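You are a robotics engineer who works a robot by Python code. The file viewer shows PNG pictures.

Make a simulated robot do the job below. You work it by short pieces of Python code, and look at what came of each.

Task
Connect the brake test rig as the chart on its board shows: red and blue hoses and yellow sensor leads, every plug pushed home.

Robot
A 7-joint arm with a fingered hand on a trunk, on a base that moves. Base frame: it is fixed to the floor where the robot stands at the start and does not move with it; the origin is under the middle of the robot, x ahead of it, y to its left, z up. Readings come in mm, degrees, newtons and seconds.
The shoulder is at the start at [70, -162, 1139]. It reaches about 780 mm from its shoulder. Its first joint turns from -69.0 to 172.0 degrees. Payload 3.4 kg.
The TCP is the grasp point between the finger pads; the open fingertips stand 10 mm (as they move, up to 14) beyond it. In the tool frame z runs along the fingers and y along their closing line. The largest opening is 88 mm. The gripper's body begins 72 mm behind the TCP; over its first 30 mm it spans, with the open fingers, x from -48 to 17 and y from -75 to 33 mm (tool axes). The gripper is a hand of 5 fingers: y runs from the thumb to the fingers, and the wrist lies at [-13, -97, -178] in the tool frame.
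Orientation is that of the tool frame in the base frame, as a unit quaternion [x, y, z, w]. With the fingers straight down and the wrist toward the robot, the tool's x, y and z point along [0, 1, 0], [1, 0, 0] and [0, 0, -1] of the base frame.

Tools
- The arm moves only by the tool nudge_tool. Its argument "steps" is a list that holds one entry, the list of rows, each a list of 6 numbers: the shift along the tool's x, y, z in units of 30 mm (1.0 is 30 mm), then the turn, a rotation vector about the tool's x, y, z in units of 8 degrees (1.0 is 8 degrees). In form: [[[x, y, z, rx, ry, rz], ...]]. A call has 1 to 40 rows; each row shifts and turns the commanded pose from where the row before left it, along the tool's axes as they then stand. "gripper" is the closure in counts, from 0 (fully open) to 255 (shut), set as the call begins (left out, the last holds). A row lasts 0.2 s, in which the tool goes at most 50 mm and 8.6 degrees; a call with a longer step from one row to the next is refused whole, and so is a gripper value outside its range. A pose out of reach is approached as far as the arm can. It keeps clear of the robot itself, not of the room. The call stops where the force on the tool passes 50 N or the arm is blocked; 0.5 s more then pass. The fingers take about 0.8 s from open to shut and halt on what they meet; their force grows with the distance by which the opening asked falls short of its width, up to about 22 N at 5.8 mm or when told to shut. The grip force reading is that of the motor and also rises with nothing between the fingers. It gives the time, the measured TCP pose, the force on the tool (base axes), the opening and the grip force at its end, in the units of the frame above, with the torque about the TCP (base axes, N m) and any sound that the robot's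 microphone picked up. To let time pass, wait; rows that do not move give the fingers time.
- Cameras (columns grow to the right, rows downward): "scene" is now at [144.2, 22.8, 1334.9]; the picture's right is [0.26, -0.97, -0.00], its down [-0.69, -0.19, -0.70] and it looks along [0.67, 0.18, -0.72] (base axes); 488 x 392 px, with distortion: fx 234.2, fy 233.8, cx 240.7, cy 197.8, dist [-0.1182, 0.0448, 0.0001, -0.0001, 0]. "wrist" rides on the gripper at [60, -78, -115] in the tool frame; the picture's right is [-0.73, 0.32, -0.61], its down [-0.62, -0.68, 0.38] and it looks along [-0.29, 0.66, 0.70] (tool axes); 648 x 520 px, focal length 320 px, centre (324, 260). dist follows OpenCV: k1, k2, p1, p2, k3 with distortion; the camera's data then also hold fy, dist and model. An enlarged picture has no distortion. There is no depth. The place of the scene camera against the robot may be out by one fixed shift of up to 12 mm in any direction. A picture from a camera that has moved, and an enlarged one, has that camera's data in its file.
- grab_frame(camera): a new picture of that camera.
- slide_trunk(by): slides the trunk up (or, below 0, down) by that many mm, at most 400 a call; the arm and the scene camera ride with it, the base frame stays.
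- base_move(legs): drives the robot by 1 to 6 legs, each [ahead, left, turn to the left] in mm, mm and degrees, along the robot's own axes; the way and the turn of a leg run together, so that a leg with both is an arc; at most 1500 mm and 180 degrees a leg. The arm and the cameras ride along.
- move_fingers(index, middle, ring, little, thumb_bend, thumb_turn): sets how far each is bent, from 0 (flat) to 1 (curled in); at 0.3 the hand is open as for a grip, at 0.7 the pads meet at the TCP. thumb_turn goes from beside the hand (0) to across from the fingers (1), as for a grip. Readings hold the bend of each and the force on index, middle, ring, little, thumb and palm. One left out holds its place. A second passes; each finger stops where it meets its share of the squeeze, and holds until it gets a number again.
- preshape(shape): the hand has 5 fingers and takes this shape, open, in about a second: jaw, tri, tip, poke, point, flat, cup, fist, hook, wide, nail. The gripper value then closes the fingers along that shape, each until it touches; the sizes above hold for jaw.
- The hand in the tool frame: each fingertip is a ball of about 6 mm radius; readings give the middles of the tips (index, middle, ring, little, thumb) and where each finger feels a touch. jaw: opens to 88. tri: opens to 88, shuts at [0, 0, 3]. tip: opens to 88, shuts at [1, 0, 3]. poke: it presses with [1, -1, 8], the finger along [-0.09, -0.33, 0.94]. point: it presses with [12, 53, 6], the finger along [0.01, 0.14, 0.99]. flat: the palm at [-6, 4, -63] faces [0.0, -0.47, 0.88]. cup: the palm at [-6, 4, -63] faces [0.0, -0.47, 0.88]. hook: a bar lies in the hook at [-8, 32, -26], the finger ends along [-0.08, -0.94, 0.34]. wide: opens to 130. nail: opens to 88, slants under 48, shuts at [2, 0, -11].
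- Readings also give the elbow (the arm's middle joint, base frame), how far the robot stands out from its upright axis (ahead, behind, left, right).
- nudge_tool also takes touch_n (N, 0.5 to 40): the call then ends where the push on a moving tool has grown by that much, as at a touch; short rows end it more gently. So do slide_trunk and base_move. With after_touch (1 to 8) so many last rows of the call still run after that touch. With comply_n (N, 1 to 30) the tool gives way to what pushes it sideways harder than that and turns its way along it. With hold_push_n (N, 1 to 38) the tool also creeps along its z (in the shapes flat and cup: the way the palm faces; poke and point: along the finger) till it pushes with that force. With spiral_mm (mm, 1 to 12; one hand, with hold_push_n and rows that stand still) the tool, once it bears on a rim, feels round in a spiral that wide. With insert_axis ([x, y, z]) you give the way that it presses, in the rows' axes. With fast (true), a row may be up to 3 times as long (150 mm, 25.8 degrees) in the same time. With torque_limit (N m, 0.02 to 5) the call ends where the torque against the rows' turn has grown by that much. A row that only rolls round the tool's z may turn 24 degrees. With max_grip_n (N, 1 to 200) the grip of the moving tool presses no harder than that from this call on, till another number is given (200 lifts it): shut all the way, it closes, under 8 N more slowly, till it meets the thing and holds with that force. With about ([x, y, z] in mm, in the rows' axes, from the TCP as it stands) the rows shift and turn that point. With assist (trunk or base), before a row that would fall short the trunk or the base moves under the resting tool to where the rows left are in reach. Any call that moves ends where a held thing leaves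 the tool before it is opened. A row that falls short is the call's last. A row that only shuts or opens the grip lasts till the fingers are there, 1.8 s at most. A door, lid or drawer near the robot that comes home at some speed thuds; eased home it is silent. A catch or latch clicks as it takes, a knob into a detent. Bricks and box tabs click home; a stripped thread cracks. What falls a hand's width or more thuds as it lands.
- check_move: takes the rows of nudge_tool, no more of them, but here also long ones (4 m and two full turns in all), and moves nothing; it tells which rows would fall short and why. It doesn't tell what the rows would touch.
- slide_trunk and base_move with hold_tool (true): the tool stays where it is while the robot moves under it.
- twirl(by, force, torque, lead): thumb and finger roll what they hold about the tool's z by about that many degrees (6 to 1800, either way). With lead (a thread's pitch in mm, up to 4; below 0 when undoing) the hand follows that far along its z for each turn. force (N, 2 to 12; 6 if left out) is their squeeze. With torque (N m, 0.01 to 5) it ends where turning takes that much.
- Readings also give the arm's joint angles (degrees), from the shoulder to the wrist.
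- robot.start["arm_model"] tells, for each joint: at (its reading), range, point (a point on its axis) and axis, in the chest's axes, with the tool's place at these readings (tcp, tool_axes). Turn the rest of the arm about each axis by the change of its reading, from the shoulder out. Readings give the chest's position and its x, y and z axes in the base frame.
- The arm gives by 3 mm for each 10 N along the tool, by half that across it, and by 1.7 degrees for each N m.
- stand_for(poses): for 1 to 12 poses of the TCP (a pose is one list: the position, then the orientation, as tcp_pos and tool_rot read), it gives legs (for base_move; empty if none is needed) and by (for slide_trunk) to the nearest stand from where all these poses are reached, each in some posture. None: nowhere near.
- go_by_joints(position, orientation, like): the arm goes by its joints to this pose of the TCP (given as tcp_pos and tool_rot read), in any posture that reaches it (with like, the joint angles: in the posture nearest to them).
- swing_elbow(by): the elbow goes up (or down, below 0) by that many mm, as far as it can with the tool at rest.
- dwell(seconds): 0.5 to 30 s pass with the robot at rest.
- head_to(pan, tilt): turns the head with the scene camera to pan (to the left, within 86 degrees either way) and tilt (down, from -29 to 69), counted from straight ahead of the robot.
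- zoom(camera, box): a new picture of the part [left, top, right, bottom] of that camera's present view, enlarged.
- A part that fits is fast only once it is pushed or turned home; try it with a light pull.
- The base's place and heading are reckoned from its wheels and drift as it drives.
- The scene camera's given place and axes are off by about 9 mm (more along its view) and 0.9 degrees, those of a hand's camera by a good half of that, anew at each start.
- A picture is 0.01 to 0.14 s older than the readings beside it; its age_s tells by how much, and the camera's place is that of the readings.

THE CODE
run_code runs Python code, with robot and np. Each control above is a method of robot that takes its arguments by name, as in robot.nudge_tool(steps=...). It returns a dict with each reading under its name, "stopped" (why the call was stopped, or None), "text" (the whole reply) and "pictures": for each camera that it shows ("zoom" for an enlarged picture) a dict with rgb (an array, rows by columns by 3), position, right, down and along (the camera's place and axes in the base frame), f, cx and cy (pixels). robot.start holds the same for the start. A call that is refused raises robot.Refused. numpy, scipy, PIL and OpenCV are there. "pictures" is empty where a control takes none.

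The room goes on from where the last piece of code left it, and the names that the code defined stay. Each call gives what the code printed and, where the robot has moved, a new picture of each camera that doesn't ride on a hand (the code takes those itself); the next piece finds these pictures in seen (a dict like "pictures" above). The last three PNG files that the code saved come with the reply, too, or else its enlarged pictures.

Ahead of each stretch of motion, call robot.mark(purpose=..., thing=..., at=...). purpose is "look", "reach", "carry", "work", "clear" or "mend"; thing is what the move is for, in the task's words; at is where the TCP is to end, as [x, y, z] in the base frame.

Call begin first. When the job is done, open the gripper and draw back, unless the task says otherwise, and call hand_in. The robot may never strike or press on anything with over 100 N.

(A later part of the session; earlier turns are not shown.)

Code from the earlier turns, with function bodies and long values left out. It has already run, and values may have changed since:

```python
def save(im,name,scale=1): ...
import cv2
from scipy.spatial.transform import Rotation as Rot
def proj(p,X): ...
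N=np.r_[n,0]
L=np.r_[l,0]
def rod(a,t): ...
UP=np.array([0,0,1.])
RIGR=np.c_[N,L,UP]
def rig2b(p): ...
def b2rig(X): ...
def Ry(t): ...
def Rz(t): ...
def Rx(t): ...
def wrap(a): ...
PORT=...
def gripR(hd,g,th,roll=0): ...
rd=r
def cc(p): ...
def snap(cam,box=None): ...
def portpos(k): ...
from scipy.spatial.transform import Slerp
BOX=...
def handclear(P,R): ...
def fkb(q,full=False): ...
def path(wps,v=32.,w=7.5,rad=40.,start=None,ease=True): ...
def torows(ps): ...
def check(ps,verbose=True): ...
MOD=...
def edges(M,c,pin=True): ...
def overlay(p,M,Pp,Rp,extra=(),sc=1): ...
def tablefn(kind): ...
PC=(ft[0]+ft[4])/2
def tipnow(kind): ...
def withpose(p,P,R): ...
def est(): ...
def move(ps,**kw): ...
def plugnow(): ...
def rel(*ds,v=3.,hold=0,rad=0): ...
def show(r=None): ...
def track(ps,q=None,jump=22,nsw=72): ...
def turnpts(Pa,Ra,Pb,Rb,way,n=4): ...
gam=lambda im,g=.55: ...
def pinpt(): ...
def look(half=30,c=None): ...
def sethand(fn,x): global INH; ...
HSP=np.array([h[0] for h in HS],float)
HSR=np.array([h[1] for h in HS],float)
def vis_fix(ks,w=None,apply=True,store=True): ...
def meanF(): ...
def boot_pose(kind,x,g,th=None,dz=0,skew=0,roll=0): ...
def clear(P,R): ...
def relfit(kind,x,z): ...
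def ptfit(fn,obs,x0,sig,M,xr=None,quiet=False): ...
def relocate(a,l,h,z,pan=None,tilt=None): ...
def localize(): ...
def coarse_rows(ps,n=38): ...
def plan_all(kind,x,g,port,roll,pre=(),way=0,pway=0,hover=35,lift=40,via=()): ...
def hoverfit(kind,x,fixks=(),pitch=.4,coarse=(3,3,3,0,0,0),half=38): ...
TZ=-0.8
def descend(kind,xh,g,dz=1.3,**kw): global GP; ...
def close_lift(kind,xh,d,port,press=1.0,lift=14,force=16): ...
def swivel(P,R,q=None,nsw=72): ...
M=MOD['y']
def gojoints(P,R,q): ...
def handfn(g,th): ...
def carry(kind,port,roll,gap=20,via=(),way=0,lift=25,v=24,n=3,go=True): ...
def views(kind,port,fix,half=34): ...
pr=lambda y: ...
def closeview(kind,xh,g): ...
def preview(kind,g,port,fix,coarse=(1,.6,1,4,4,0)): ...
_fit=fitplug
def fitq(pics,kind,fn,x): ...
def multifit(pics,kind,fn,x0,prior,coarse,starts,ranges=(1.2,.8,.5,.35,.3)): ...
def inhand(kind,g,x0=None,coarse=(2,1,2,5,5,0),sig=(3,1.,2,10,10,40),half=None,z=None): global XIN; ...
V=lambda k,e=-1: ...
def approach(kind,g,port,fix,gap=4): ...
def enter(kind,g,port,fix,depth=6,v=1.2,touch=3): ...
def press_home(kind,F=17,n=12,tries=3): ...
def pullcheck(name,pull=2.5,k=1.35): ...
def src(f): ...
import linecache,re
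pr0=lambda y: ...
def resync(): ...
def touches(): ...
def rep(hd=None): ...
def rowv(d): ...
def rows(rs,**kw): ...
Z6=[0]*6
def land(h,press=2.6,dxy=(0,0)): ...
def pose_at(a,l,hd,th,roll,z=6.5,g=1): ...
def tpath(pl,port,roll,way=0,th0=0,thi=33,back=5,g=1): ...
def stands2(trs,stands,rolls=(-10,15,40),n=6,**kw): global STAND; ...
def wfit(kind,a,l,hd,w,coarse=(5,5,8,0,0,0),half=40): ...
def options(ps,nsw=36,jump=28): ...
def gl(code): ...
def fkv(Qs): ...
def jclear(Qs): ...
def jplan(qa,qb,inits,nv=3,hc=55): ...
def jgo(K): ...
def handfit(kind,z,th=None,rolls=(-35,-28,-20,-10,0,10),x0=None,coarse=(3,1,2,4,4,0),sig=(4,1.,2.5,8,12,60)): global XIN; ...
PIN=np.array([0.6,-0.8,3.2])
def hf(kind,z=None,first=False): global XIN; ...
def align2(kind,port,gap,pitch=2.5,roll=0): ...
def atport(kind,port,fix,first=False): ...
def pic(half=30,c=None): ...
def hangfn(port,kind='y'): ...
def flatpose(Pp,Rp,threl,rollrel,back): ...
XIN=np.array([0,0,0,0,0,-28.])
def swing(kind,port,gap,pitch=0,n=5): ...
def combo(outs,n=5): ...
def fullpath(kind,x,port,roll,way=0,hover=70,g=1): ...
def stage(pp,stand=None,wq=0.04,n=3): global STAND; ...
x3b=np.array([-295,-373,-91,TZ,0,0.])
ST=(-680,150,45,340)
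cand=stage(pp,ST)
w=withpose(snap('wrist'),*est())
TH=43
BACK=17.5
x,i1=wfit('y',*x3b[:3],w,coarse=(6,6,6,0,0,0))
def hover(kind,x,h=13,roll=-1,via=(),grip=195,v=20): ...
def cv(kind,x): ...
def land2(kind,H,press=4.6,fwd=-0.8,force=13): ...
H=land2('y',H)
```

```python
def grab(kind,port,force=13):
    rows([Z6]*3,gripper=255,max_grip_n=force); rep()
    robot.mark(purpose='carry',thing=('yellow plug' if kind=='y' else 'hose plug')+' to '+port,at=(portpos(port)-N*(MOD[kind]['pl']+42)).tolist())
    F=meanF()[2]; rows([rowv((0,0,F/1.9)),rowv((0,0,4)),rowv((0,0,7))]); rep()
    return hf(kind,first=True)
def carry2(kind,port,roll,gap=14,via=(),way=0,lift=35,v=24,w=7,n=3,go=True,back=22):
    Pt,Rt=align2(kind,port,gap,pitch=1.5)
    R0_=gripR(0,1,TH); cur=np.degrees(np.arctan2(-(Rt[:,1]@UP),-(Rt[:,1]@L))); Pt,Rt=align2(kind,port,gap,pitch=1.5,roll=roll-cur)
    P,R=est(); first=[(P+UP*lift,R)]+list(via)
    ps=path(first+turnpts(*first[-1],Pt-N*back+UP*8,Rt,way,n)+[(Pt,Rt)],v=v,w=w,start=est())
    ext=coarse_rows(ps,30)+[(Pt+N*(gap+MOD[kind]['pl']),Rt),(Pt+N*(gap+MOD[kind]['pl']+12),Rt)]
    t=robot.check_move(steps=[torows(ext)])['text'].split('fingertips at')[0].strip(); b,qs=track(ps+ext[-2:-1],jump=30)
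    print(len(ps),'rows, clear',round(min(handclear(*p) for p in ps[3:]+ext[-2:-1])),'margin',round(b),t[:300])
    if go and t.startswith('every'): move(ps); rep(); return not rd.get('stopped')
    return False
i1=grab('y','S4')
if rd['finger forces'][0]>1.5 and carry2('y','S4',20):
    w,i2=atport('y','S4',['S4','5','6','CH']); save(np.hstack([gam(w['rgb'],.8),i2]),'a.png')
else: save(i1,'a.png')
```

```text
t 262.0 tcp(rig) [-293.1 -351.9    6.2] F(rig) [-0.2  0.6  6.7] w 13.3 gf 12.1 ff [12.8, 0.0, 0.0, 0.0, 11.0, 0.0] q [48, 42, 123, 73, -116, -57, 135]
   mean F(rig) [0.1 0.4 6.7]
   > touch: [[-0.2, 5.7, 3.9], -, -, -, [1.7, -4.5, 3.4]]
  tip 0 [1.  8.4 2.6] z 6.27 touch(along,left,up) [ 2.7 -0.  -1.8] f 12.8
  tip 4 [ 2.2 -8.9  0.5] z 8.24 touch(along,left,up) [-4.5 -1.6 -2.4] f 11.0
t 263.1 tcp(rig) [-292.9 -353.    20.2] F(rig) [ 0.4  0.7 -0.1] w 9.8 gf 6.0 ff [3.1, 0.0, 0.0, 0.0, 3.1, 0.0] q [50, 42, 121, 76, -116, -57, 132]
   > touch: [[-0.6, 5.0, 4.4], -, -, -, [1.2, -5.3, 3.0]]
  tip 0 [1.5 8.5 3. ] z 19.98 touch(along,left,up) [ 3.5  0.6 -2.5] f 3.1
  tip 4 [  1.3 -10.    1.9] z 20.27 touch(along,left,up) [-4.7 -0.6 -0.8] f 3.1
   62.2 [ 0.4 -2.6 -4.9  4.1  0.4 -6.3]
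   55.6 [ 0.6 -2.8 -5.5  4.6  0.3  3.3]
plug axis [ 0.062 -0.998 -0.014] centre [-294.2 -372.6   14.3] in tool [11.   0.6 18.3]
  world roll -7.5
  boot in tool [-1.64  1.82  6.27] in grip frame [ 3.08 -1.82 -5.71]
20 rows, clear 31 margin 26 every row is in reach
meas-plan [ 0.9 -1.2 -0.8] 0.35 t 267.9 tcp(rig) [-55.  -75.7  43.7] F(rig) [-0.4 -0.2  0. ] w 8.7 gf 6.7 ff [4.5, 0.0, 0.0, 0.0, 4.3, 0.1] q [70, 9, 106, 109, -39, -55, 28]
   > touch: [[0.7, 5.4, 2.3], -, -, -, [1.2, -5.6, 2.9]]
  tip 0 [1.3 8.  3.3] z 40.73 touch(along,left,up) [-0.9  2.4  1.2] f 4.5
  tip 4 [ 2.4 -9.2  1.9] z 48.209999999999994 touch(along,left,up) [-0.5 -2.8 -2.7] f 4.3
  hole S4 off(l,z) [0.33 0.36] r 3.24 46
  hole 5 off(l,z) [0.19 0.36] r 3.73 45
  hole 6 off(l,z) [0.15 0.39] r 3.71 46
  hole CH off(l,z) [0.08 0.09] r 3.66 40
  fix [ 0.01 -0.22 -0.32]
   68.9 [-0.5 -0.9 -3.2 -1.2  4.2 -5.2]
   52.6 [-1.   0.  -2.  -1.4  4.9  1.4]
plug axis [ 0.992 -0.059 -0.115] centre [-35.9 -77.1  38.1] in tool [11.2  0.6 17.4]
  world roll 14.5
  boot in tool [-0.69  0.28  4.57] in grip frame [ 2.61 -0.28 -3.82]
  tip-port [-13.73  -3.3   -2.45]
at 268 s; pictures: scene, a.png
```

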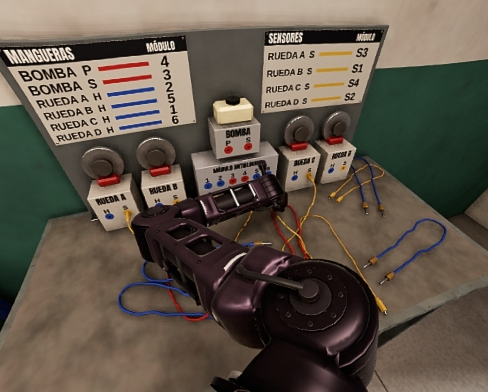

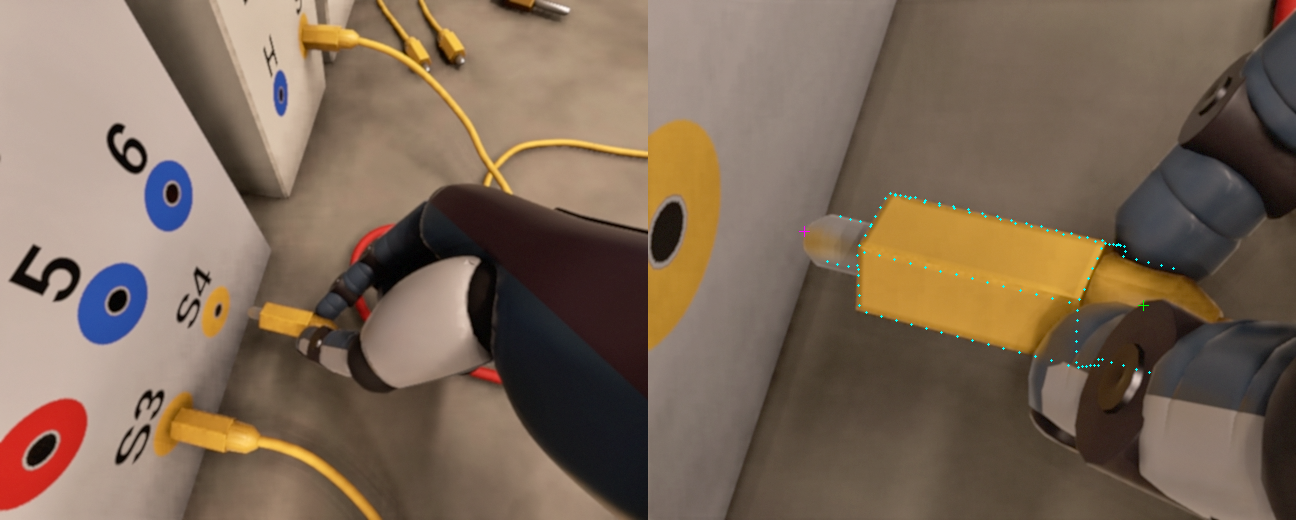

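```python
TLOG=[]
def hf(kind,z=None,first=False,verbose=True,ysig=.35,zsig=.6,z0=-0.4):
    global XIN,PC
    if z is None:
        ax=est()[1]@gripR(0,1,TH).T[:,0]; w,z=look(32 if kind=='y' else 44,pinpt()+ax*(18 if kind=='y' else 27))
    T=touches(); ft=np.array(rd['fingertips'])
    if first: TLOG.clear()
    if T[0] is not None and T[4] is not None and (not TLOG or TLOG[-1][0]!=rd['time_s']): TLOG.append((rd['time_s'],(np.array(T[0])+np.array(T[4]))/2*.7+.3*((ft[0]+ft[4])/2+[0,.6,0])))
    PC=np.average([t[1] for t in TLOG[-3:]],axis=0,weights=[1,1.5,2.5][-len(TLOG[-3:]):]); fn=handfn(1,TH)(*est())
    mu=np.array([0,0,z0,0,0,0 if first else XIN[5]]); sg=np.array([2.5,ysig,zsig,6,7,10 if first else 5])
    prior=lambda x:np.tile((np.array(x)-mu)/sg*2.5/8,64)
    x0=mu.copy() if first else XIN.copy(); x0[1:3]=mu[1:3]
    xc=_fit([z],kind,fn,x0,lambda x:(np.array(x)-mu)/sg,coarse=(2,.6,1,6,6,0),verbose=False); out=[]
    for dx in ([0,0,0,0,0,0],[0,0,0,0,0,6],[0,0,0,0,0,-6],[0,0,0,2,-3,0],[0,0,0,-2,3,0],[0,0,0,2,-3,-6],[0,0,0,-2,3,-6],[1,0,0,0,0,0],[-1,0,0,0,0,0]):
        x=_fit([z],kind,fn,xc+np.array(dx),prior,ranges=(1.2,.8,.5,.35,.3),verbose=False); out.append((fitq([z],kind,fn,x)-np.sum(((x-mu)/sg)**2),x))
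    out.sort(key=lambda t:-t[0]); seen_=[]
    for s_,x in out:
        if all(np.abs(x-y).max()>1.5 for y in seen_) and len(seen_)<3:
            Pp,Rp=fn(x); print('  ',round(s_,1),x.round(1),'tip',b2rig(Pp+Rp[:,0]*(12+MOD[kind]['pl'])).round(1)); seen_.append(x)
    XIN=out[0][1]; sethand(fn,XIN); print('  PC',PC.round(2))
    return gam(overlay(z,MOD[kind],*plugnow(),extra=[pinpt()]),.65)
i2=hf('y',first=True); print(tipnow('y')-b2rig(portpos('S4'))); save(i2,'a.png',2)
```

```text
69.0 [-0.7  0.3 -1.  -1.   5.4 -3.8] tip [-14.4 -78.   36.6]
   49.2 [-0.6  0.4 -1.2 -0.9  5.2 -0.7] tip [-14.3 -77.8  36.6]
plug axis [ 0.99  -0.047 -0.134] centre [-36.6 -76.9  39.6] in tool [11.6 -0.1 15.9]
  PC [ 1.22 -0.07  2.6 ]
[-14.378  -2.789  -1.291]
at 268 s; pictures: a.png
```

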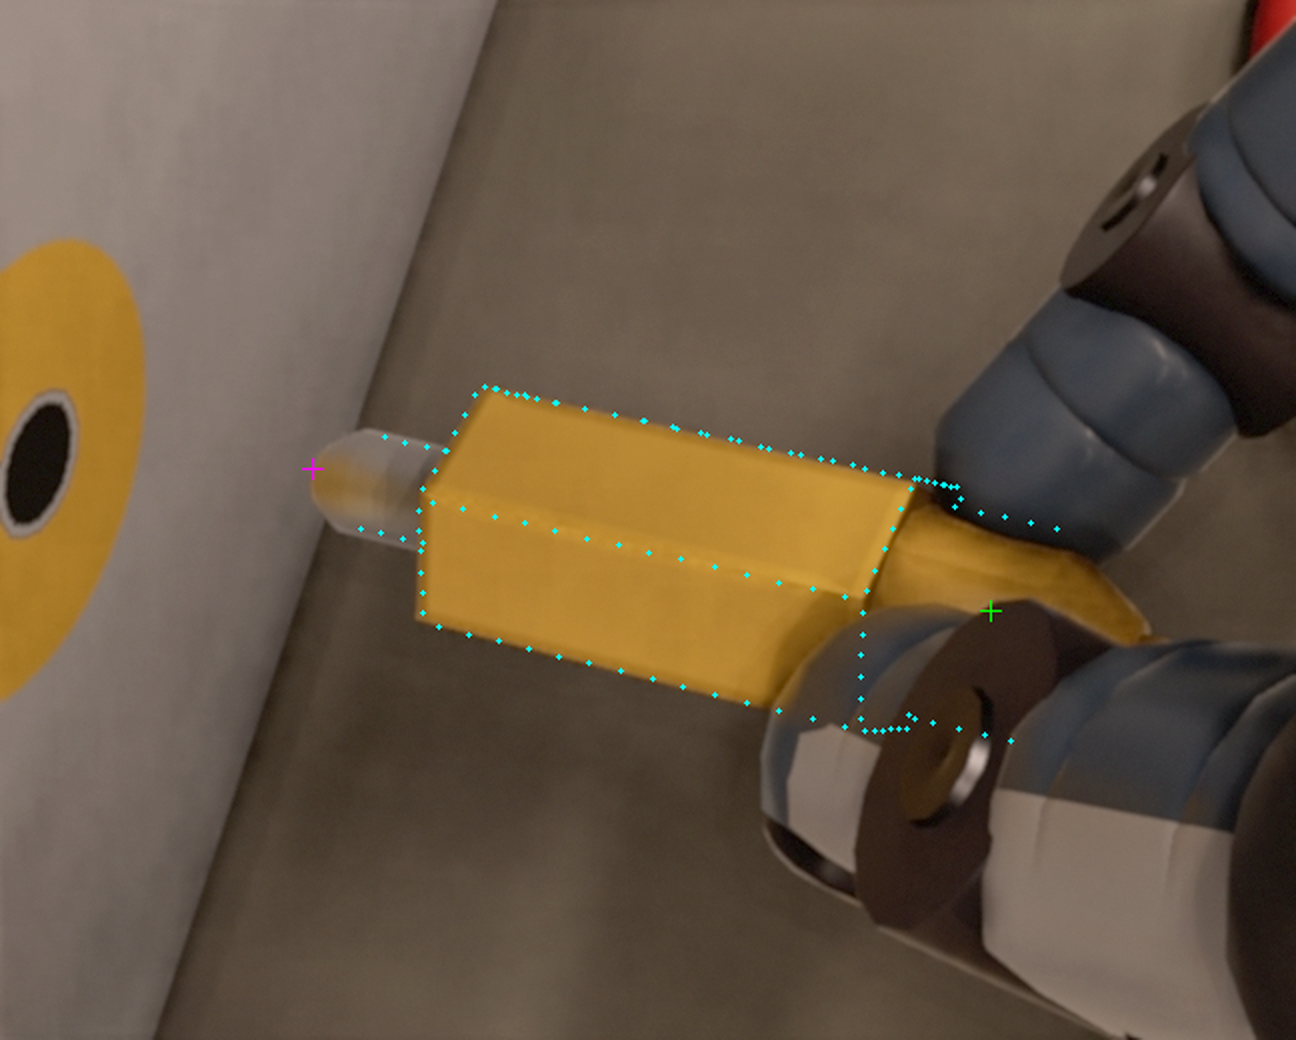

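```python
def near(kind,port,fix,gap=2.5,pitch=2.):
    robot.mark(purpose='work',thing='push the plug into '+port,at=(portpos(port)-N*(BACK+12)).tolist())
    Pt,Rt=align2(kind,port,gap,pitch=pitch); ps=path([(Pt,Rt)],v=4.5,w=3,start=est(),ease=False)
    move(ps); return atport(kind,port,[port]+list(fix))[1]
def enter2(kind,port,depth=7,v=1.2,touch=3):
    e=b2rig(portpos(port))-tipnow(kind)
    if np.abs(e[1:]).max()>3: print('too far off'); return False
    move(rel((max(e[0]-1.5,.3),e[1],e[2]),(e[0]+depth,e[1],e[2]),v=v),touch_n=touch); rep(); return True
i1=near('y','S4',['5','6','CH'])
enter2('y','S4'); i2=pic(); save(np.hstack([i1,i2]),'a.png')
```

```text
meas-plan [ 0.2 -0.6  0.2] 0.21 t 269.1 tcp(rig) [-44.5 -77.9  40.6] F(rig) [-0.9 -0.5 -0.3] w 7.9 gf 6.1 ff [4.0, 0.0, 0.0, 0.0, 4.0, 0.0] q [66, 9, 107, 108, -28, -56, 25]
   > touch: [[0.4, 5.0, 4.5], -, -, -, [-0.6, -3.9, 2.4]]
  hole S4 off(l,z) [-0.08 -0.51] r 3.25 44
  hole 5 off(l,z) [-0.19 -0.4 ] r 3.72 46
  hole 6 off(l,z) [-0.24 -0.46] r 3.72 46
  hole CH off(l,z) [-0.91 -1.14] r 3.7 43
  fix [0.25 0.09 0.3 ]
   50.8 [-0.9  0.3 -1.1  4.2  6.5 -1.6] tip [ -2.7 -71.7  37.9]
plug axis [ 0.995  0.092 -0.022] centre [-25.  -73.8  38.4] in tool [10.5 -1.3 16.4]
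  PC [0.58 0.29 2.97]
  tip-port [-2.71  3.44  0.01]
too far off
at 269 s; pictures: scene, a.png
```

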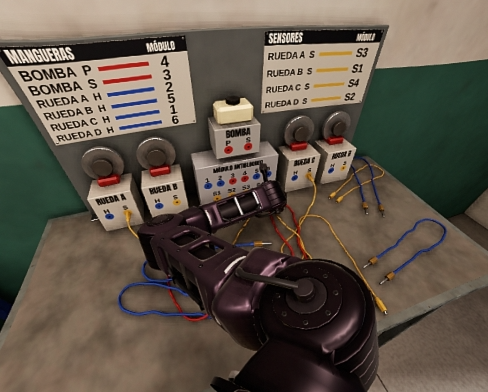

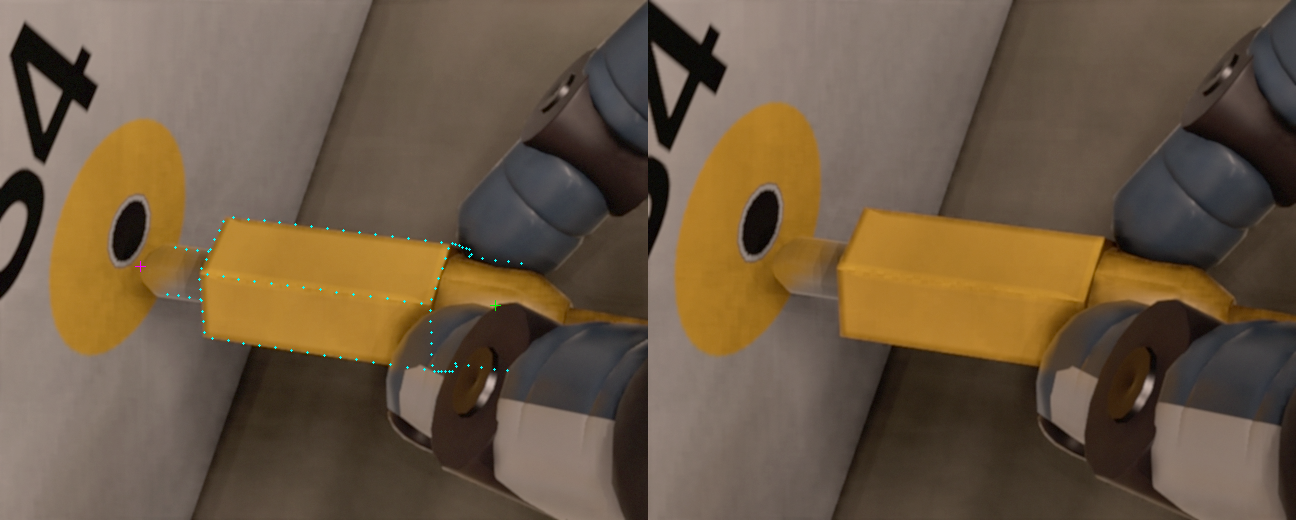

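```python
i1=near('y','S4',['5','6','CH'],gap=2.2)
enter2('y','S4'); i2=pic(); save(np.hstack([i1,i2]),'a.png')
```

```text
meas-plan [-2.6  0.2  0.9] 0.3 t 269.9 tcp(rig) [-45.8 -76.2  42.1] F(rig) [ 0.1 -0.2  0. ] w 7.8 gf 5.6 ff [3.9, 0.1, 0.0, 0.0, 4.0, 0.1] q [69, 7, 107, 108, -34, -51, 30]
   > touch: [[0.1, 6.0, 4.5], -, -, -, [0.1, -3.8, 2.3]]
  hole S4 off(l,z) [-0.51  1.51] r 3.2 47
  hole 5 off(l,z) [-0.85  0.96] r 3.69 46
  hole 6 off(l,z) [-0.6   0.82] r 3.69 46
  hole CH off(l,z) [-0.38  0.31] r 3.64 41
  fix [-0.48  0.88 -0.24]
   49.5 [-0.9  0.4 -1.2  5.5  6.7 -2.4] tip [ -3.6 -73.4  37.8]
plug axis [ 0.999  0.024 -0.03 ] centre [-26.  -73.9  38.5] in tool [10.2 -1.5 16.6]
  PC [0.44 0.62 3.04]
  tip-port [-3.58  1.78 -0.16]
STOPPED: stopped in row 9: the force on the tool changed by as much as was asked; the commanded pose now lies on the row's line, as far along as the tool got
meas-plan [-3.9  0.2  0.9] 0.23 t 272.1 tcp(rig) [-38.2 -76.8  42.1] F(rig) [-1.1  0.   0.6] w 6.9 gf 5.0 ff [0.0, 0.0, 0.0, 0.0, 0.1, 0.1] q [69, 8, 107, 106, -35, -50, 30]
  tip 0 [2.2 5.2 1.4] z 42.64 touch(along,left,up) None f 0.0
  tip 4 [-0.2 -3.8  0.7] z 44.47 touch(along,left,up) None f 0.1
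at 272 s; pictures: scene, a.png
```

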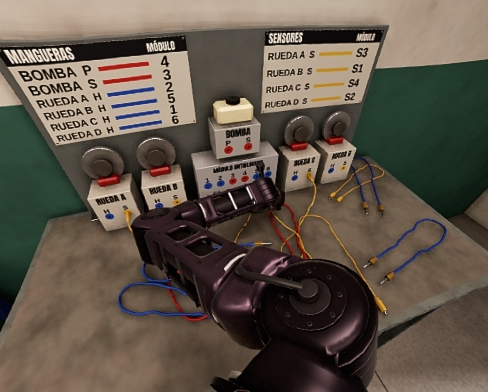

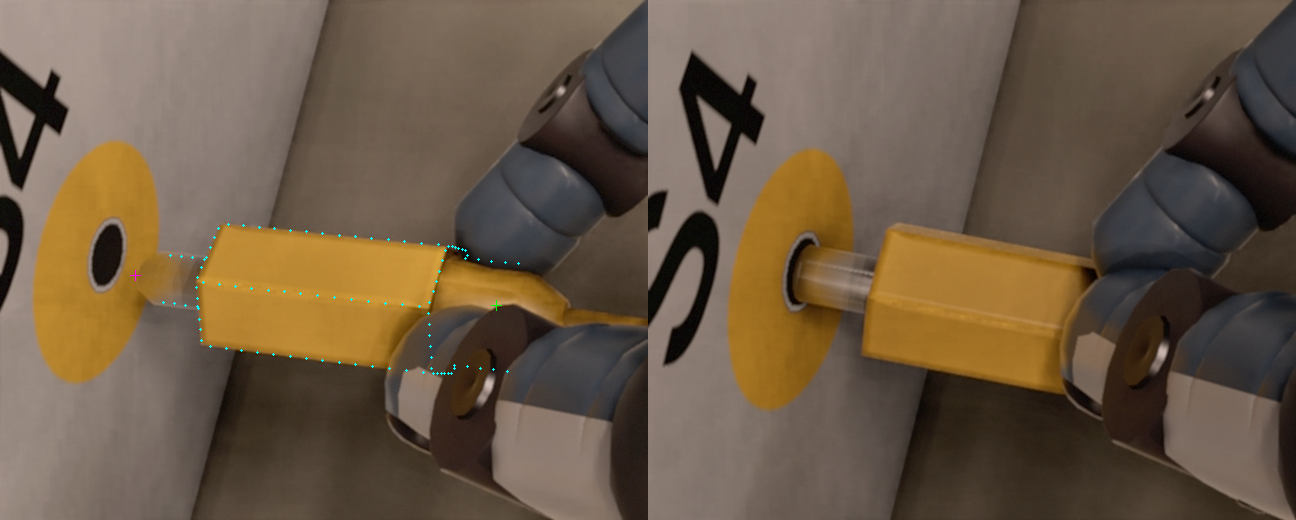

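```python
def hangfit(kind,port,fix,x0,pics=None,sg=(1.2,.7,.7,25,25,25),mu=None,starts=None,coarse=(1,0,0,8,10,0)):
    fnh=hangfn(port,kind)
    if pics is None:
        w=withpose(snap('wrist'),*est()); vis_fix(list(fix),w,store=False); w,z=look(34 if kind=='y' else 42,fnh(np.array(x0,float))[0]); pics=[z]
    x0=np.array(x0,float); mu=x0.copy() if mu is None else np.array(mu,float); sg=np.array(sg); prior=lambda x:np.tile((np.array(x)-mu)/sg*2/6,36); out=[]
    for dp in (starts or (-8,0,8)):
      xc=_fit(pics,kind,fnh,x0+[0,0,0,0,dp,0],lambda x:(np.array(x)-mu)/sg,coarse=(coarse[0],0,0,coarse[3],3,0),verbose=False)
      for dr in (-20,-10,0,10,20,30):
        x=_fit(pics,kind,fnh,xc+[0,0,0,0,0,dr],prior,ranges=(1.6,1.2,.8,.5,.35,.3),verbose=False); out.append((fitq(pics,kind,fnh,x)-np.sum(((x-mu)/sg)**2),x))
    out.sort(key=lambda t:-t[0]); seen_=[]
    for s_,x in out:
        if all(np.abs(x-y).max()>2 for y in seen_) and len(seen_)<3: print('  ',round(s_,1),x.round(1)); seen_.append(x)
    return out[0][1],pics
xh,pics=hangfit('y','S4',['5','6','CH'],[2,0,.3,0,-18,15])
fnh=hangfn('S4'); Pp,Rp=fnh(xh); save(gam(overlay(pics[0],M,Pp,Rp,sc=2),.7),'a.png'); print(b2rig(Pp))
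save(gam(snap('wrist')['rgb'],.8),'b.png')
```

```text
hole 5 off(l,z) [-0.03 -0.15] r 3.75 46
  hole 6 off(l,z) [-0.27 -0.1 ] r 3.72 46
  hole CH off(l,z) [-0.85 -0.56] r 3.66 41
  fix [ 0.33 -0.01 -0.19]
   86.0 [  3.2   0.6   0.6   3.6 -25.8  14. ]
   76.8 [  3.3   0.    0.6   3.7 -25.8   8.7]
   76.6 [  3.2   0.2   0.7   3.5 -25.7   3.5]
[-16.899 -75.841  28.824]
at 272 s; pictures: a.png, b.png
```

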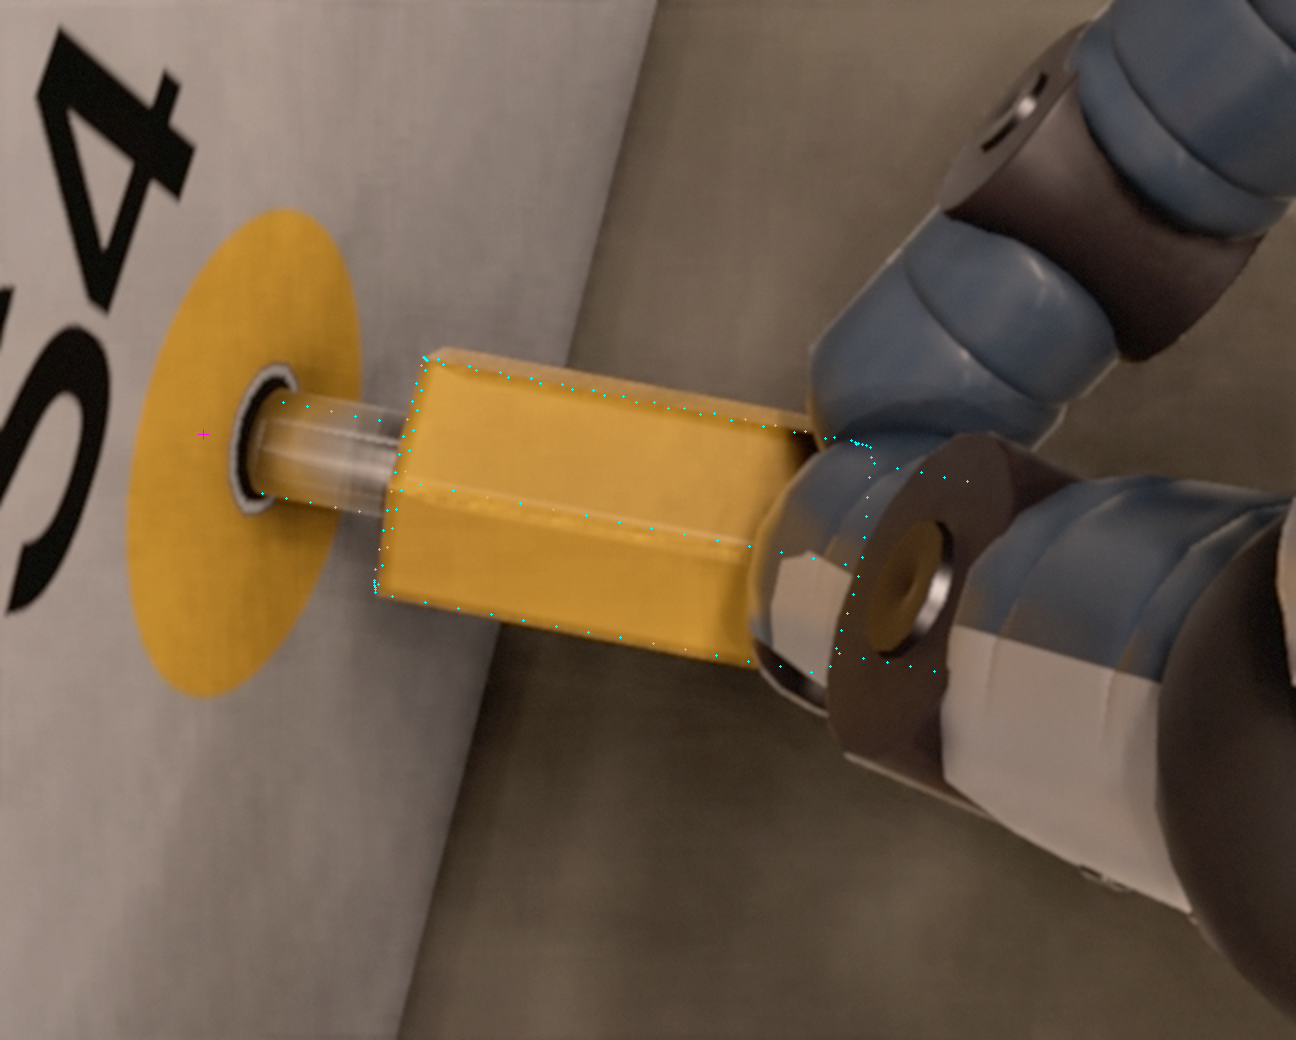

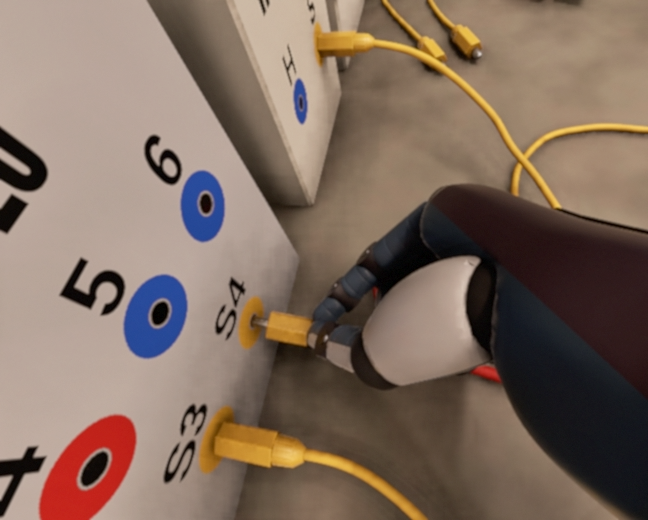

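```python
z=pics[0]; h2=lambda u,v:((u+.5)/2-.5,(v+.5)/2-.5)
obs=[(z,'pt',V(0,1),h2(376,594),.15),(z,'pt',V(1,1),h2(398,486),.2),(z,'pt',V(2,1),h2(428,362),.25),(z,'pt',V(3,1),h2(442,348),.25),(z,'ln',V(0,-1),h2(750,665),.15),(z,'ln',V(1,-1),h2(748,555),.2),(z,'ln',V(3,-1),h2(805,412),.2),(z,'ln',V(2,-1),h2(790,428),.3)]
xh=ptfit(fnh,obs,xh,(2,.6,.6,30,40,40),M,xr=[2,0,.5,0,-20,0]); Pp,Rp=fnh(xh)
BOX0=list(BOX); DONE={'AS':'y','S3':'y','CS':'y'}
def setobst():
    BOX[:]=BOX0+[((-48 if k=='y' else -52,PORT[p][0]-7.5,PORT[p][1]-7.5),(0,PORT[p][0]+7.5,PORT[p][1]+7.5)) for p,k in DONE.items()]
setobst()
def regrip_opts(kind,port,Pp,Rp,ths=(25,28,32,36,40),rrs=(20,28,-20,-28),extras=(0,15,30,-15),n=6):
    out=[]; pl=MOD[kind]['pl']
    for th in ths:
        for rr in rrs:
            Pf,Rf=flatpose(Pp,Rp,th,rr,6); c1=handclear(Pf,Rf); low=(b2rig(Pf+HSP@Rf.T)[:,2]-HSR)[10:17].min(); r0=np.degrees(np.arctan2(Rp[2,1],Rp[2,2]))
            for ex in extras:
                Ri=RIGR@gripR(0,1,th,r0+rr+ex); Pi=portpos(port)-N*15-Ri@PIN; c2=handclear(Pi,Ri)
                if min(c1,c2)<4: continue
                b,qs=track(path([(Pf,Rf),(Pi-N*pl,Ri),(Pi,Ri)],start=est(),v=15,w=8,rad=0),nsw=48,jump=30)
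                out.append((min(c1,12)+min(c2,12)+min(low,12)+min(b,20)*.6+th*.1+abs(rr)*.15-abs(ex)*.08,th,rr,ex,round(c1),round(low),round(c2),round(b)))
    out.sort(reverse=True)
    for o in out[:n]: print('  score %.0f th %d rr %d extra %d clear %d low %d clear2 %d margin %d'%o)
    return out
o=regrip_opts('y','S4',Pp,Rp)
```

```text
[  2.68   0.2    0.69   1.83 -18.93   8.48   0.     0.  ] +- [0.29 0.2  0.56 0.51 1.75 1.22 2.   2.  ] cost 2.3
[ 1.  -0.3 -0.9  0.4 -0.2 -0.2 -0.2 -0.4  0.6  0.  -1.1 -0.5  0.3  0.3  0.3  0.1  0.   0.2  0.   0. ]
  score 54 th 40 rr -20 extra 0 clear 11 low 17 clear2 15 margin 26
  score 53 th 25 rr 28 extra 15 clear 12 low 12 clear2 12 margin 22
  score 53 th 28 rr 20 extra 15 clear 15 low 15 clear2 13 margin 23
  score 53 th 36 rr -20 extra 0 clear 10 low 21 clear2 14 margin 26
  score 52 th 40 rr -20 extra 15 clear 11 low 17 clear2 15 margin 26
  score 52 th 25 rr 20 extra 15 clear 17 low 17 clear2 12 margin 24
at 272 s; pictures: none, as the robot has not moved
```

```python
def regrip1(kind,port,fix,xh,pics,th,rr,grip=183):
    global TH,BACK
    fnh=hangfn(port,kind); Pp,Rp=fnh(xh); TH=th; BACK=6
    Pf,Rf=flatpose(Pp,Rp,th,rr,BACK); upv=Rp@rod(np.array([1.,0,0]),np.radians(rr))@np.array([0,0,1.])
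    robot.mark(purpose='reach',thing='plug at '+port+', by its flats',at=Pf.tolist()); P,R=est()
    ps=[(P,R),(P+UP*.7,R),(P+UP*2,R)]+path([(Pf+upv*13,Rf),(Pf+upv*1.5,Rf)],start=(P+UP*2,R),v=6,w=7,rad=6,ease=False)[1:]
    if not check(ps): return None
    move(ps,gripper=grip)
    w=withpose(snap('wrist'),*est()); vis_fix(list(fix),w,store=False); w,z=look(34 if kind=='y' else 42,Pp); pics=pics+[z]
    x,_=hangfit(kind,port,fix,xh,pics=pics,sg=(1.5 if kind=='y' else 5,.7,.7,6,8,6),starts=(-4,0,4)); Pp,Rp=fnh(x); e=(Pp-Rp[:,0]*BACK-pinpt())@RIGR; print('target - pinch',e.round(1))
    save(np.hstack([gam(overlay(p,MOD[kind],Pp,Rp,extra=[pinpt(),Pp-Rp[:,0]*BACK]),.7) for p in pics[-2:]]),'a.png'); return x,e
xh[4]=-21; xh2,e=regrip1('y','S4',['5','6','CH'],xh,pics,28,24)
```

```text
7 rows; hand clearance 11.2 | every row is in reach
meas-plan [-0.6 -1.3 -0.1] 0.2 t 274.6 tcp(rig) [-27.4 -79.8  30.4] F(rig) [ 1.9 -0.4 -0.2] w 25.9 gf 0.1 ff [0.0, 0.1, 0.0, 0.0, 0.0, 0.1] q [63, 19, 110, 100, -20, -73, 17]
  hole 5 off(l,z) [ 0.7  -0.28] r 3.74 45
  hole 6 off(l,z) [ 0.58 -0.17] r 3.72 46
  hole CH off(l,z) [ 0.59 -0.29] r 3.68 45
  fix [ 0.05 -0.63  0.19]
   145.8 [  2.8   0.8  -0.2   8.4 -36.2  12.2]
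   143.9 [  2.7   0.5  -0.1   9.2 -36.2   6.8]
   128.3 [  2.3   1.5   0.5   8.4 -34.8  19.4]
target - pinch [ 6.   1.2 -9. ]
at 275 s; pictures: scene, a.png
```

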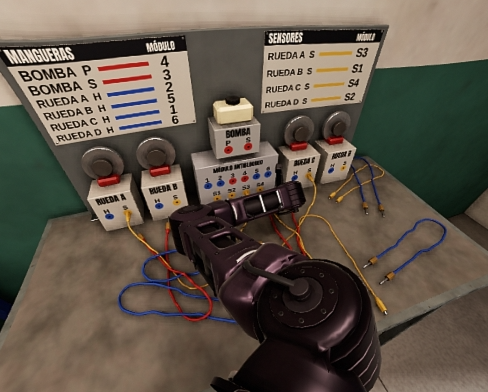

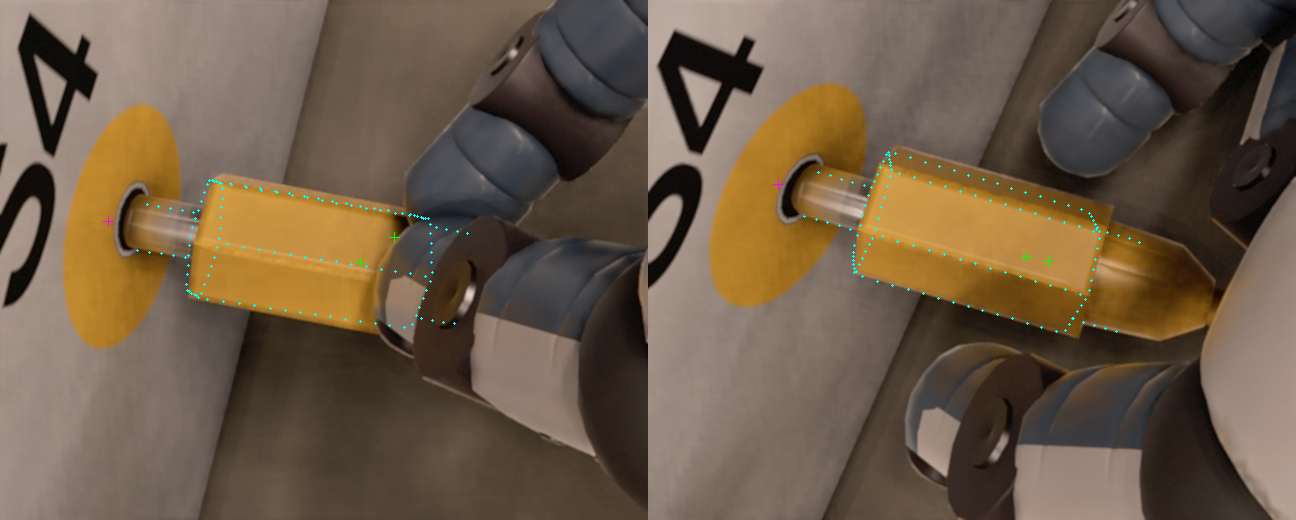

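```python
def plugmask(rgb,kind):
    hsv=cv2.cvtColor(cv2.GaussianBlur(rgb,(3,3),0),cv2.COLOR_RGB2HSV).astype(int);h,s,v=hsv[...,0],hsv[...,1],hsv[...,2]
    return (h>8)&(h<30)&(s>np.where(v>150,115,np.where(v>90,135,160)))&(v>40)
s_=src(_fit).replace("((m1|m2) if kind=='y' else","((m1|m2) if kind=='y' else").replace("(m1|m2) if kind=='y' else ((m1|m2)|(K==2))","np.where(E[:,0]>M['Lh']/2-.05,m1|m2,np.where(E[:,0]<-M['Lh']/2+.05,(m1|m2)|((K==2)&(kind=='h')),m1^m2))")
print('m1^m2' in s_)
s_=s_.replace('def fitplug(','def _fit(')
linecache.cache['codefit']=(len(s_),None,s_.splitlines(True),'codefit'); exec(compile(s_,'codefit','exec'),globals())
def fitq(pics,kind,fn,x):
    M_=MOD[kind];Pp,Rp=fn(x);tot=[]
    for p in pics:
        if '_im' not in p: p['_im']=cv2.GaussianBlur(np.sqrt(p['rgb'].astype(np.float32))*16,(0,0),1.2); p['_m']=plugmask(p['rgb'],kind)
        q=cc(p); im=p['_im']; m=p['_m']
        E,T,K=edges(M_,Rp.T@(q['position']-Pp),pin=(kind=='h')); X=Pp+E@Rp.T; uv=proj(q,X); t=proj(q,X+.1*T@Rp.T)-uv; t/=np.linalg.norm(t,axis=1)[:,None]; n=np.c_[-t[:,1],t[:,0]]
        f=lambda g:cv2.remap(im,g[None,:,0].astype(np.float32),g[None,:,1].astype(np.float32),cv2.INTER_LINEAR)[0]
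        def mk(o): g=np.round(uv+n*o).astype(int); return m[np.clip(g[:,1],0,m.shape[0]-1),np.clip(g[:,0],0,m.shape[1]-1)]
        gr=np.linalg.norm(f(uv+1.5*n)-f(uv-1.5*n),axis=1); m1,m2=mk(4),mk(-4); side=(K==0)&(np.abs(E[:,0])<M_['Lh']/2-.05)
        ok=np.where(side,m1^m2,np.where(K==1,m1&m2,(m1|m2)|(K==3)))
        tot.append((np.minimum(gr,12)*ok*(K!=2)).sum()/12-0.5*(side&m1&m2).sum())
    return sum(tot)
w,z=look(34,fnh(xh)[0]); pics2=[pics[0],z]
for pp_ in ([pics[0]],[z],pics2):
    x,_=hangfit('y','S4',[],xh,pics=pp_,sg=(1.5,.7,.7,8,12,10),starts=(-6,0,6)); print()
Pp,Rp=fnh(x); e=(Pp-Rp[:,0]*BACK-pinpt())@RIGR; print('target - pinch',e.round(1))
save(np.vstack([np.hstack([gam(overlay(p,M,Pp,Rp,extra=[pinpt(),Pp-Rp[:,0]*BACK]),.7) for p in pics2]),np.hstack([np.dstack([plugmask(p['rgb'],'y').astype(np.uint8)*255]*3) for p in pics2])]),'a.png')
```

```text
True
   69.9 [  3.1   0.3   1.    3.5 -25.6   3.7]
   63.0 [  2.9   0.2   0.5   1.4 -17.5   5.1]
   55.8 [  2.3   0.2   1.    0.7 -14.8   9.9]

   90.5 [  1.9   0.3   0.7   9.  -17.1   9.5]
   78.2 [  1.9   0.2   0.8   8.7 -17.3   2.4]
   69.5 [  1.9   0.2   0.8   8.7 -17.5  -0.2]

   109.9 [  2.6   0.4   0.1   9.1 -36.5   6.2]
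   106.4 [  3.5   0.7  -0.2   8.1 -31.4  10.6]
   103.4 [  2.5   0.3   0.4   7.3 -36.5   0.5]

target - pinch [ 5.9  0.5 -8.7]
at 275 s; pictures: a.png
```

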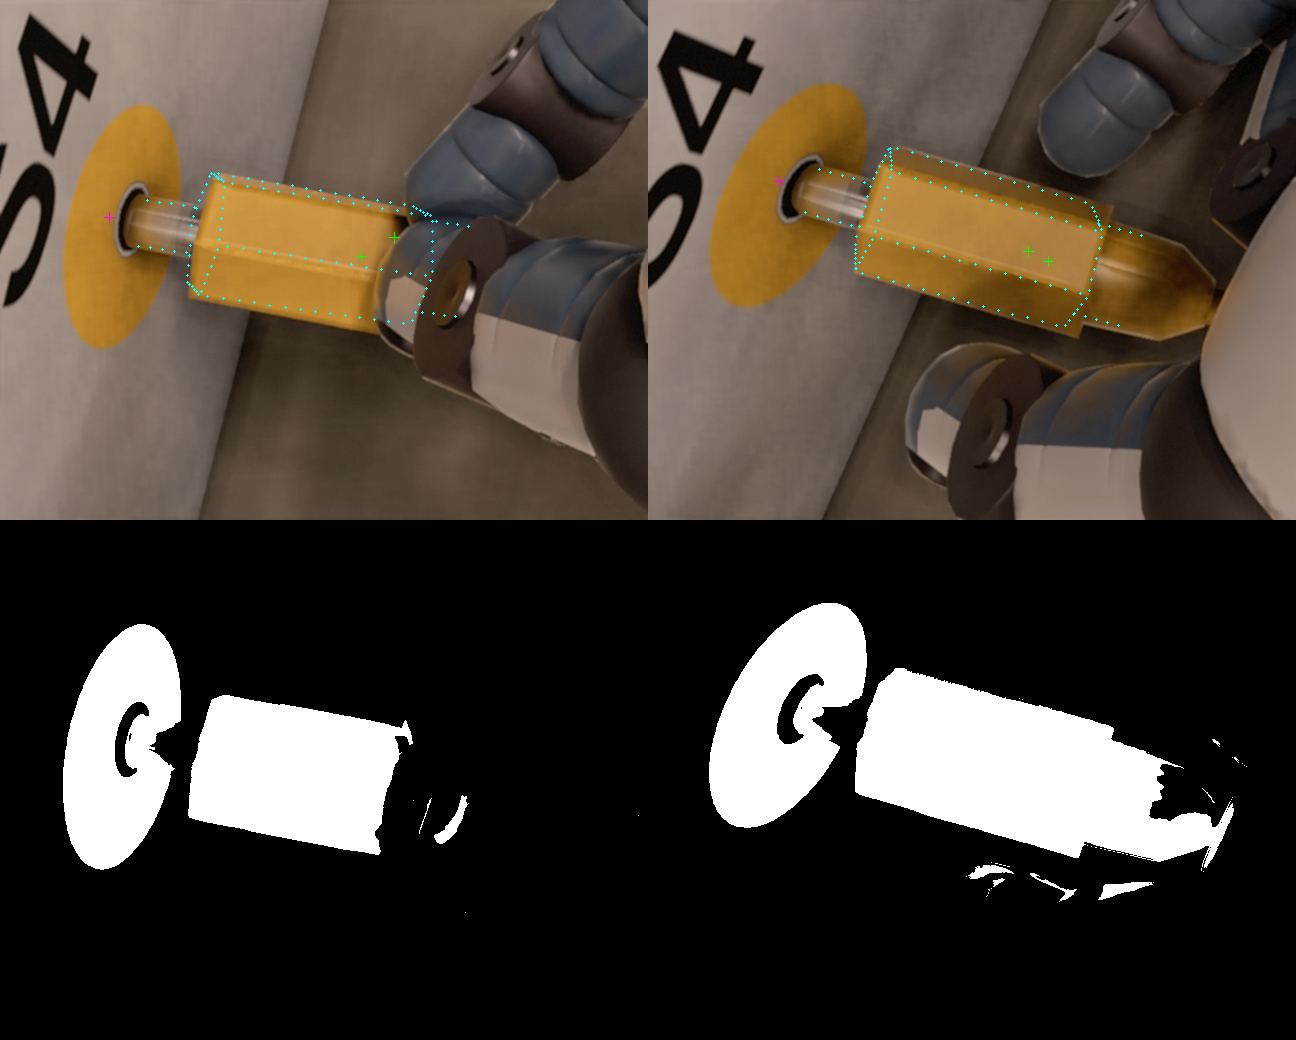

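```python
def regrip2(kind,port,fix,x,rr,force=16):
    global XIN
    Pp,Rp=hangfn(port,kind)(x); P,R=est(); ft=np.array(rd['fingertips']); pc=(ft[0]+ft[4])/2; Rf=Rp@gripR(0,1,TH,rr); Pf=Pp-Rp[:,0]*BACK-Rf@pc
    print('move',((Pf-P)@RIGR).round(1),np.degrees(Rot.from_matrix(R.T@Rf).magnitude()).round(1))
    ps=path([(Pf,Rf)],start=est(),v=2.5,w=4,ease=False); move(ps+[ps[-1]])
    rows([Z6]*4,gripper=255,max_grip_n=force); rep()
    XIN=np.array([0,0,0,0,0,-float(rr)]); TLOG.clear()
    w=withpose(snap('wrist'),*est()); vis_fix(list(fix),w,store=False); im=hf(kind,z0=0,zsig=1.5); print('  tip-port',(tipnow(kind)-b2rig(portpos(port))).round(2)); return im
xh=np.array([1.9,0.3,0.7,9.,-17.1,9.5]); i1=regrip2('y','S4',['5','6','CH'],xh,25)
save(i1,'a.png',1.5)
```

```text
move [ 1.3 -0.4  0.4] 9.0
meas-plan [-0.6  0.8  0.3] 0.19 t 275.7 tcp(rig) [-26.2 -80.4  30.8] F(rig) [-0.6  0.8 -0.5] w 25.9 gf 0.0 ff [0.1, 0.1, 0.0, 0.0, 0.0, 0.0] q [66, 25, 111, 95, -28, -78, 10]
t 277.6 tcp(rig) [-26.2 -80.4  31.2] F(rig) [-0.6 -0.2  0.5] w 8.1 gf 16.1 ff [14.6, 0.0, 0.1, 0.0, 13.9, 0.0] q [66, 25, 111, 95, -28, -78, 10]
   mean F(rig) [ 0.1 -0.3  0.2]
   > touch: [[1.7, 5.6, 2.5], -, -, -, [0.4, -6.8, 2.4]]
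  tip 0 [2.1 7.8 3.1] z 27.93 touch(along,left,up) [-1.3  1.4  1.3] f 14.6
  tip 4 [  0.2 -10.8   2.2] z 37.309999999999995 touch(along,left,up) [ 1.4 -3.1 -2.2] f 13.9
  hole 5 off(l,z) [ 0.69 -0.22] r 3.76 46
  hole 6 off(l,z) [ 0.1  -0.22] r 3.76 46
  hole CH off(l,z) [-1.23 -1.2 ] r 3.73 42
  fix [ 0.76 -0.23 -0.49]
   52.9 [ -1.6  -0.2   1.7   0.1   1.2 -30.1] tip [  1.5 -75.2  39.6]
plug axis [0.947 0.159 0.279] centre [-19.7 -78.7  33.3] in tool [ 5.7 -0.5  3.2]
  PC [ 1.08 -0.69  2.51]
  tip-port [ 1.54 -0.01  1.65]
at 278 s; pictures: scene, a.png
```

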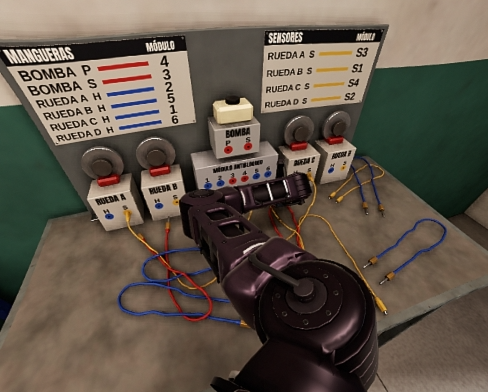

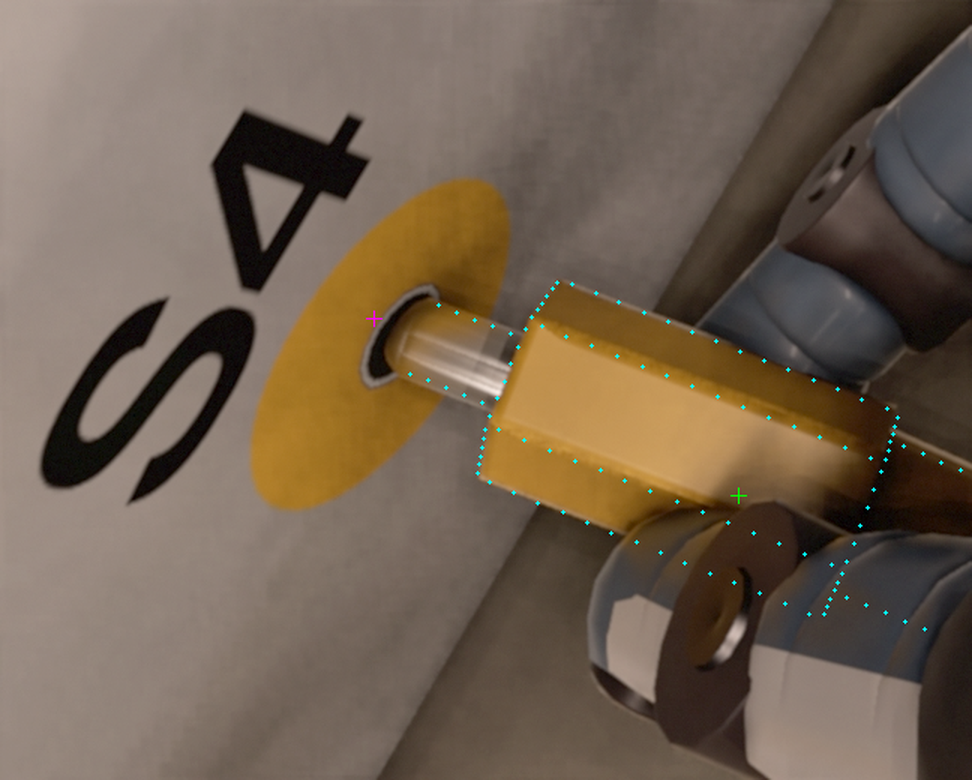

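```python
def swing2(kind,port,extra=0,pitch=0,dep=None):
    P,R=est(); t=tipnow(kind); e=t-b2rig(portpos(port)); Pt,Rt=align2(kind,port,0,pitch=pitch,roll=extra)
    tl=R.T@(rig2b(t)-P); t0_=rig2b(t); t1_=portpos(port)+RIGR@np.array([e[0]-.4 if dep is None else dep,e[1]*.5,e[2]*.5])
    n=max(2,int(np.ceil(np.degrees(Rot.from_matrix(R.T@Rt).magnitude())/5))); S=Slerp([0,1],Rot.from_matrix([R,Rt]))
    return [((t0_+(t1_-t0_)*u)-S(u).as_matrix()@tl,S(u).as_matrix()) for u in np.linspace(0,1,n+1)]
robot.mark(purpose='work',thing='push the yellow plug into S4',at=(portpos('S4')-N*18).tolist())
ps=swing2('y','S4',extra=8); ext=[(ps[-1][0]+N*11,ps[-1][1]),(ps[-1][0]+N*20,ps[-1][1])]
print(clear(*ext[0])); b,qs=track(ps+ext); print(b,qs[-1].round())
if check(ps+ext):
    move(ps+[ps[-1]]*2,touch_n=6); rep(); save(pic(),'a.png',1.5)
```

```text
[79 57 42 40 58 24 14 26 35 12 19 26 29 26 44 31 47 35 21 22 21 48 36 50 41]
16.291241152379563 [ 96.  38. 120.  82. -73. -54.  23.]
6 rows; hand clearance 3.4 | every row is in reach
meas-plan [-0.1  0.4 -0.1] 0.33 t 279.2 tcp(rig) [-27.7 -76.   38.3] F(rig) [-0.7 -1.3 -1. ] w 8.0 gf 16.1 ff [14.7, 0.0, 0.0, 0.0, 14.0, 0.1] q [85, 31, 113, 89, -61, -68, 23]
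   mean F(rig) [-0.4 -0.3 -0.8]
   > touch: [[3.3, 6.1, 2.8], -, -, -, [0.3, -7.1, 2.0]]
  tip 0 [2.1 7.8 3.1] z 32.699999999999996 touch(along,left,up) [0.9 0.7 1.8] f 14.7
  tip 4 [  0.2 -10.8   2.2] z 45.129999999999995 touch(along,left,up) [ 0.  -2.9 -2.3] f 14.0
at 279 s; pictures: scene, a.png
```

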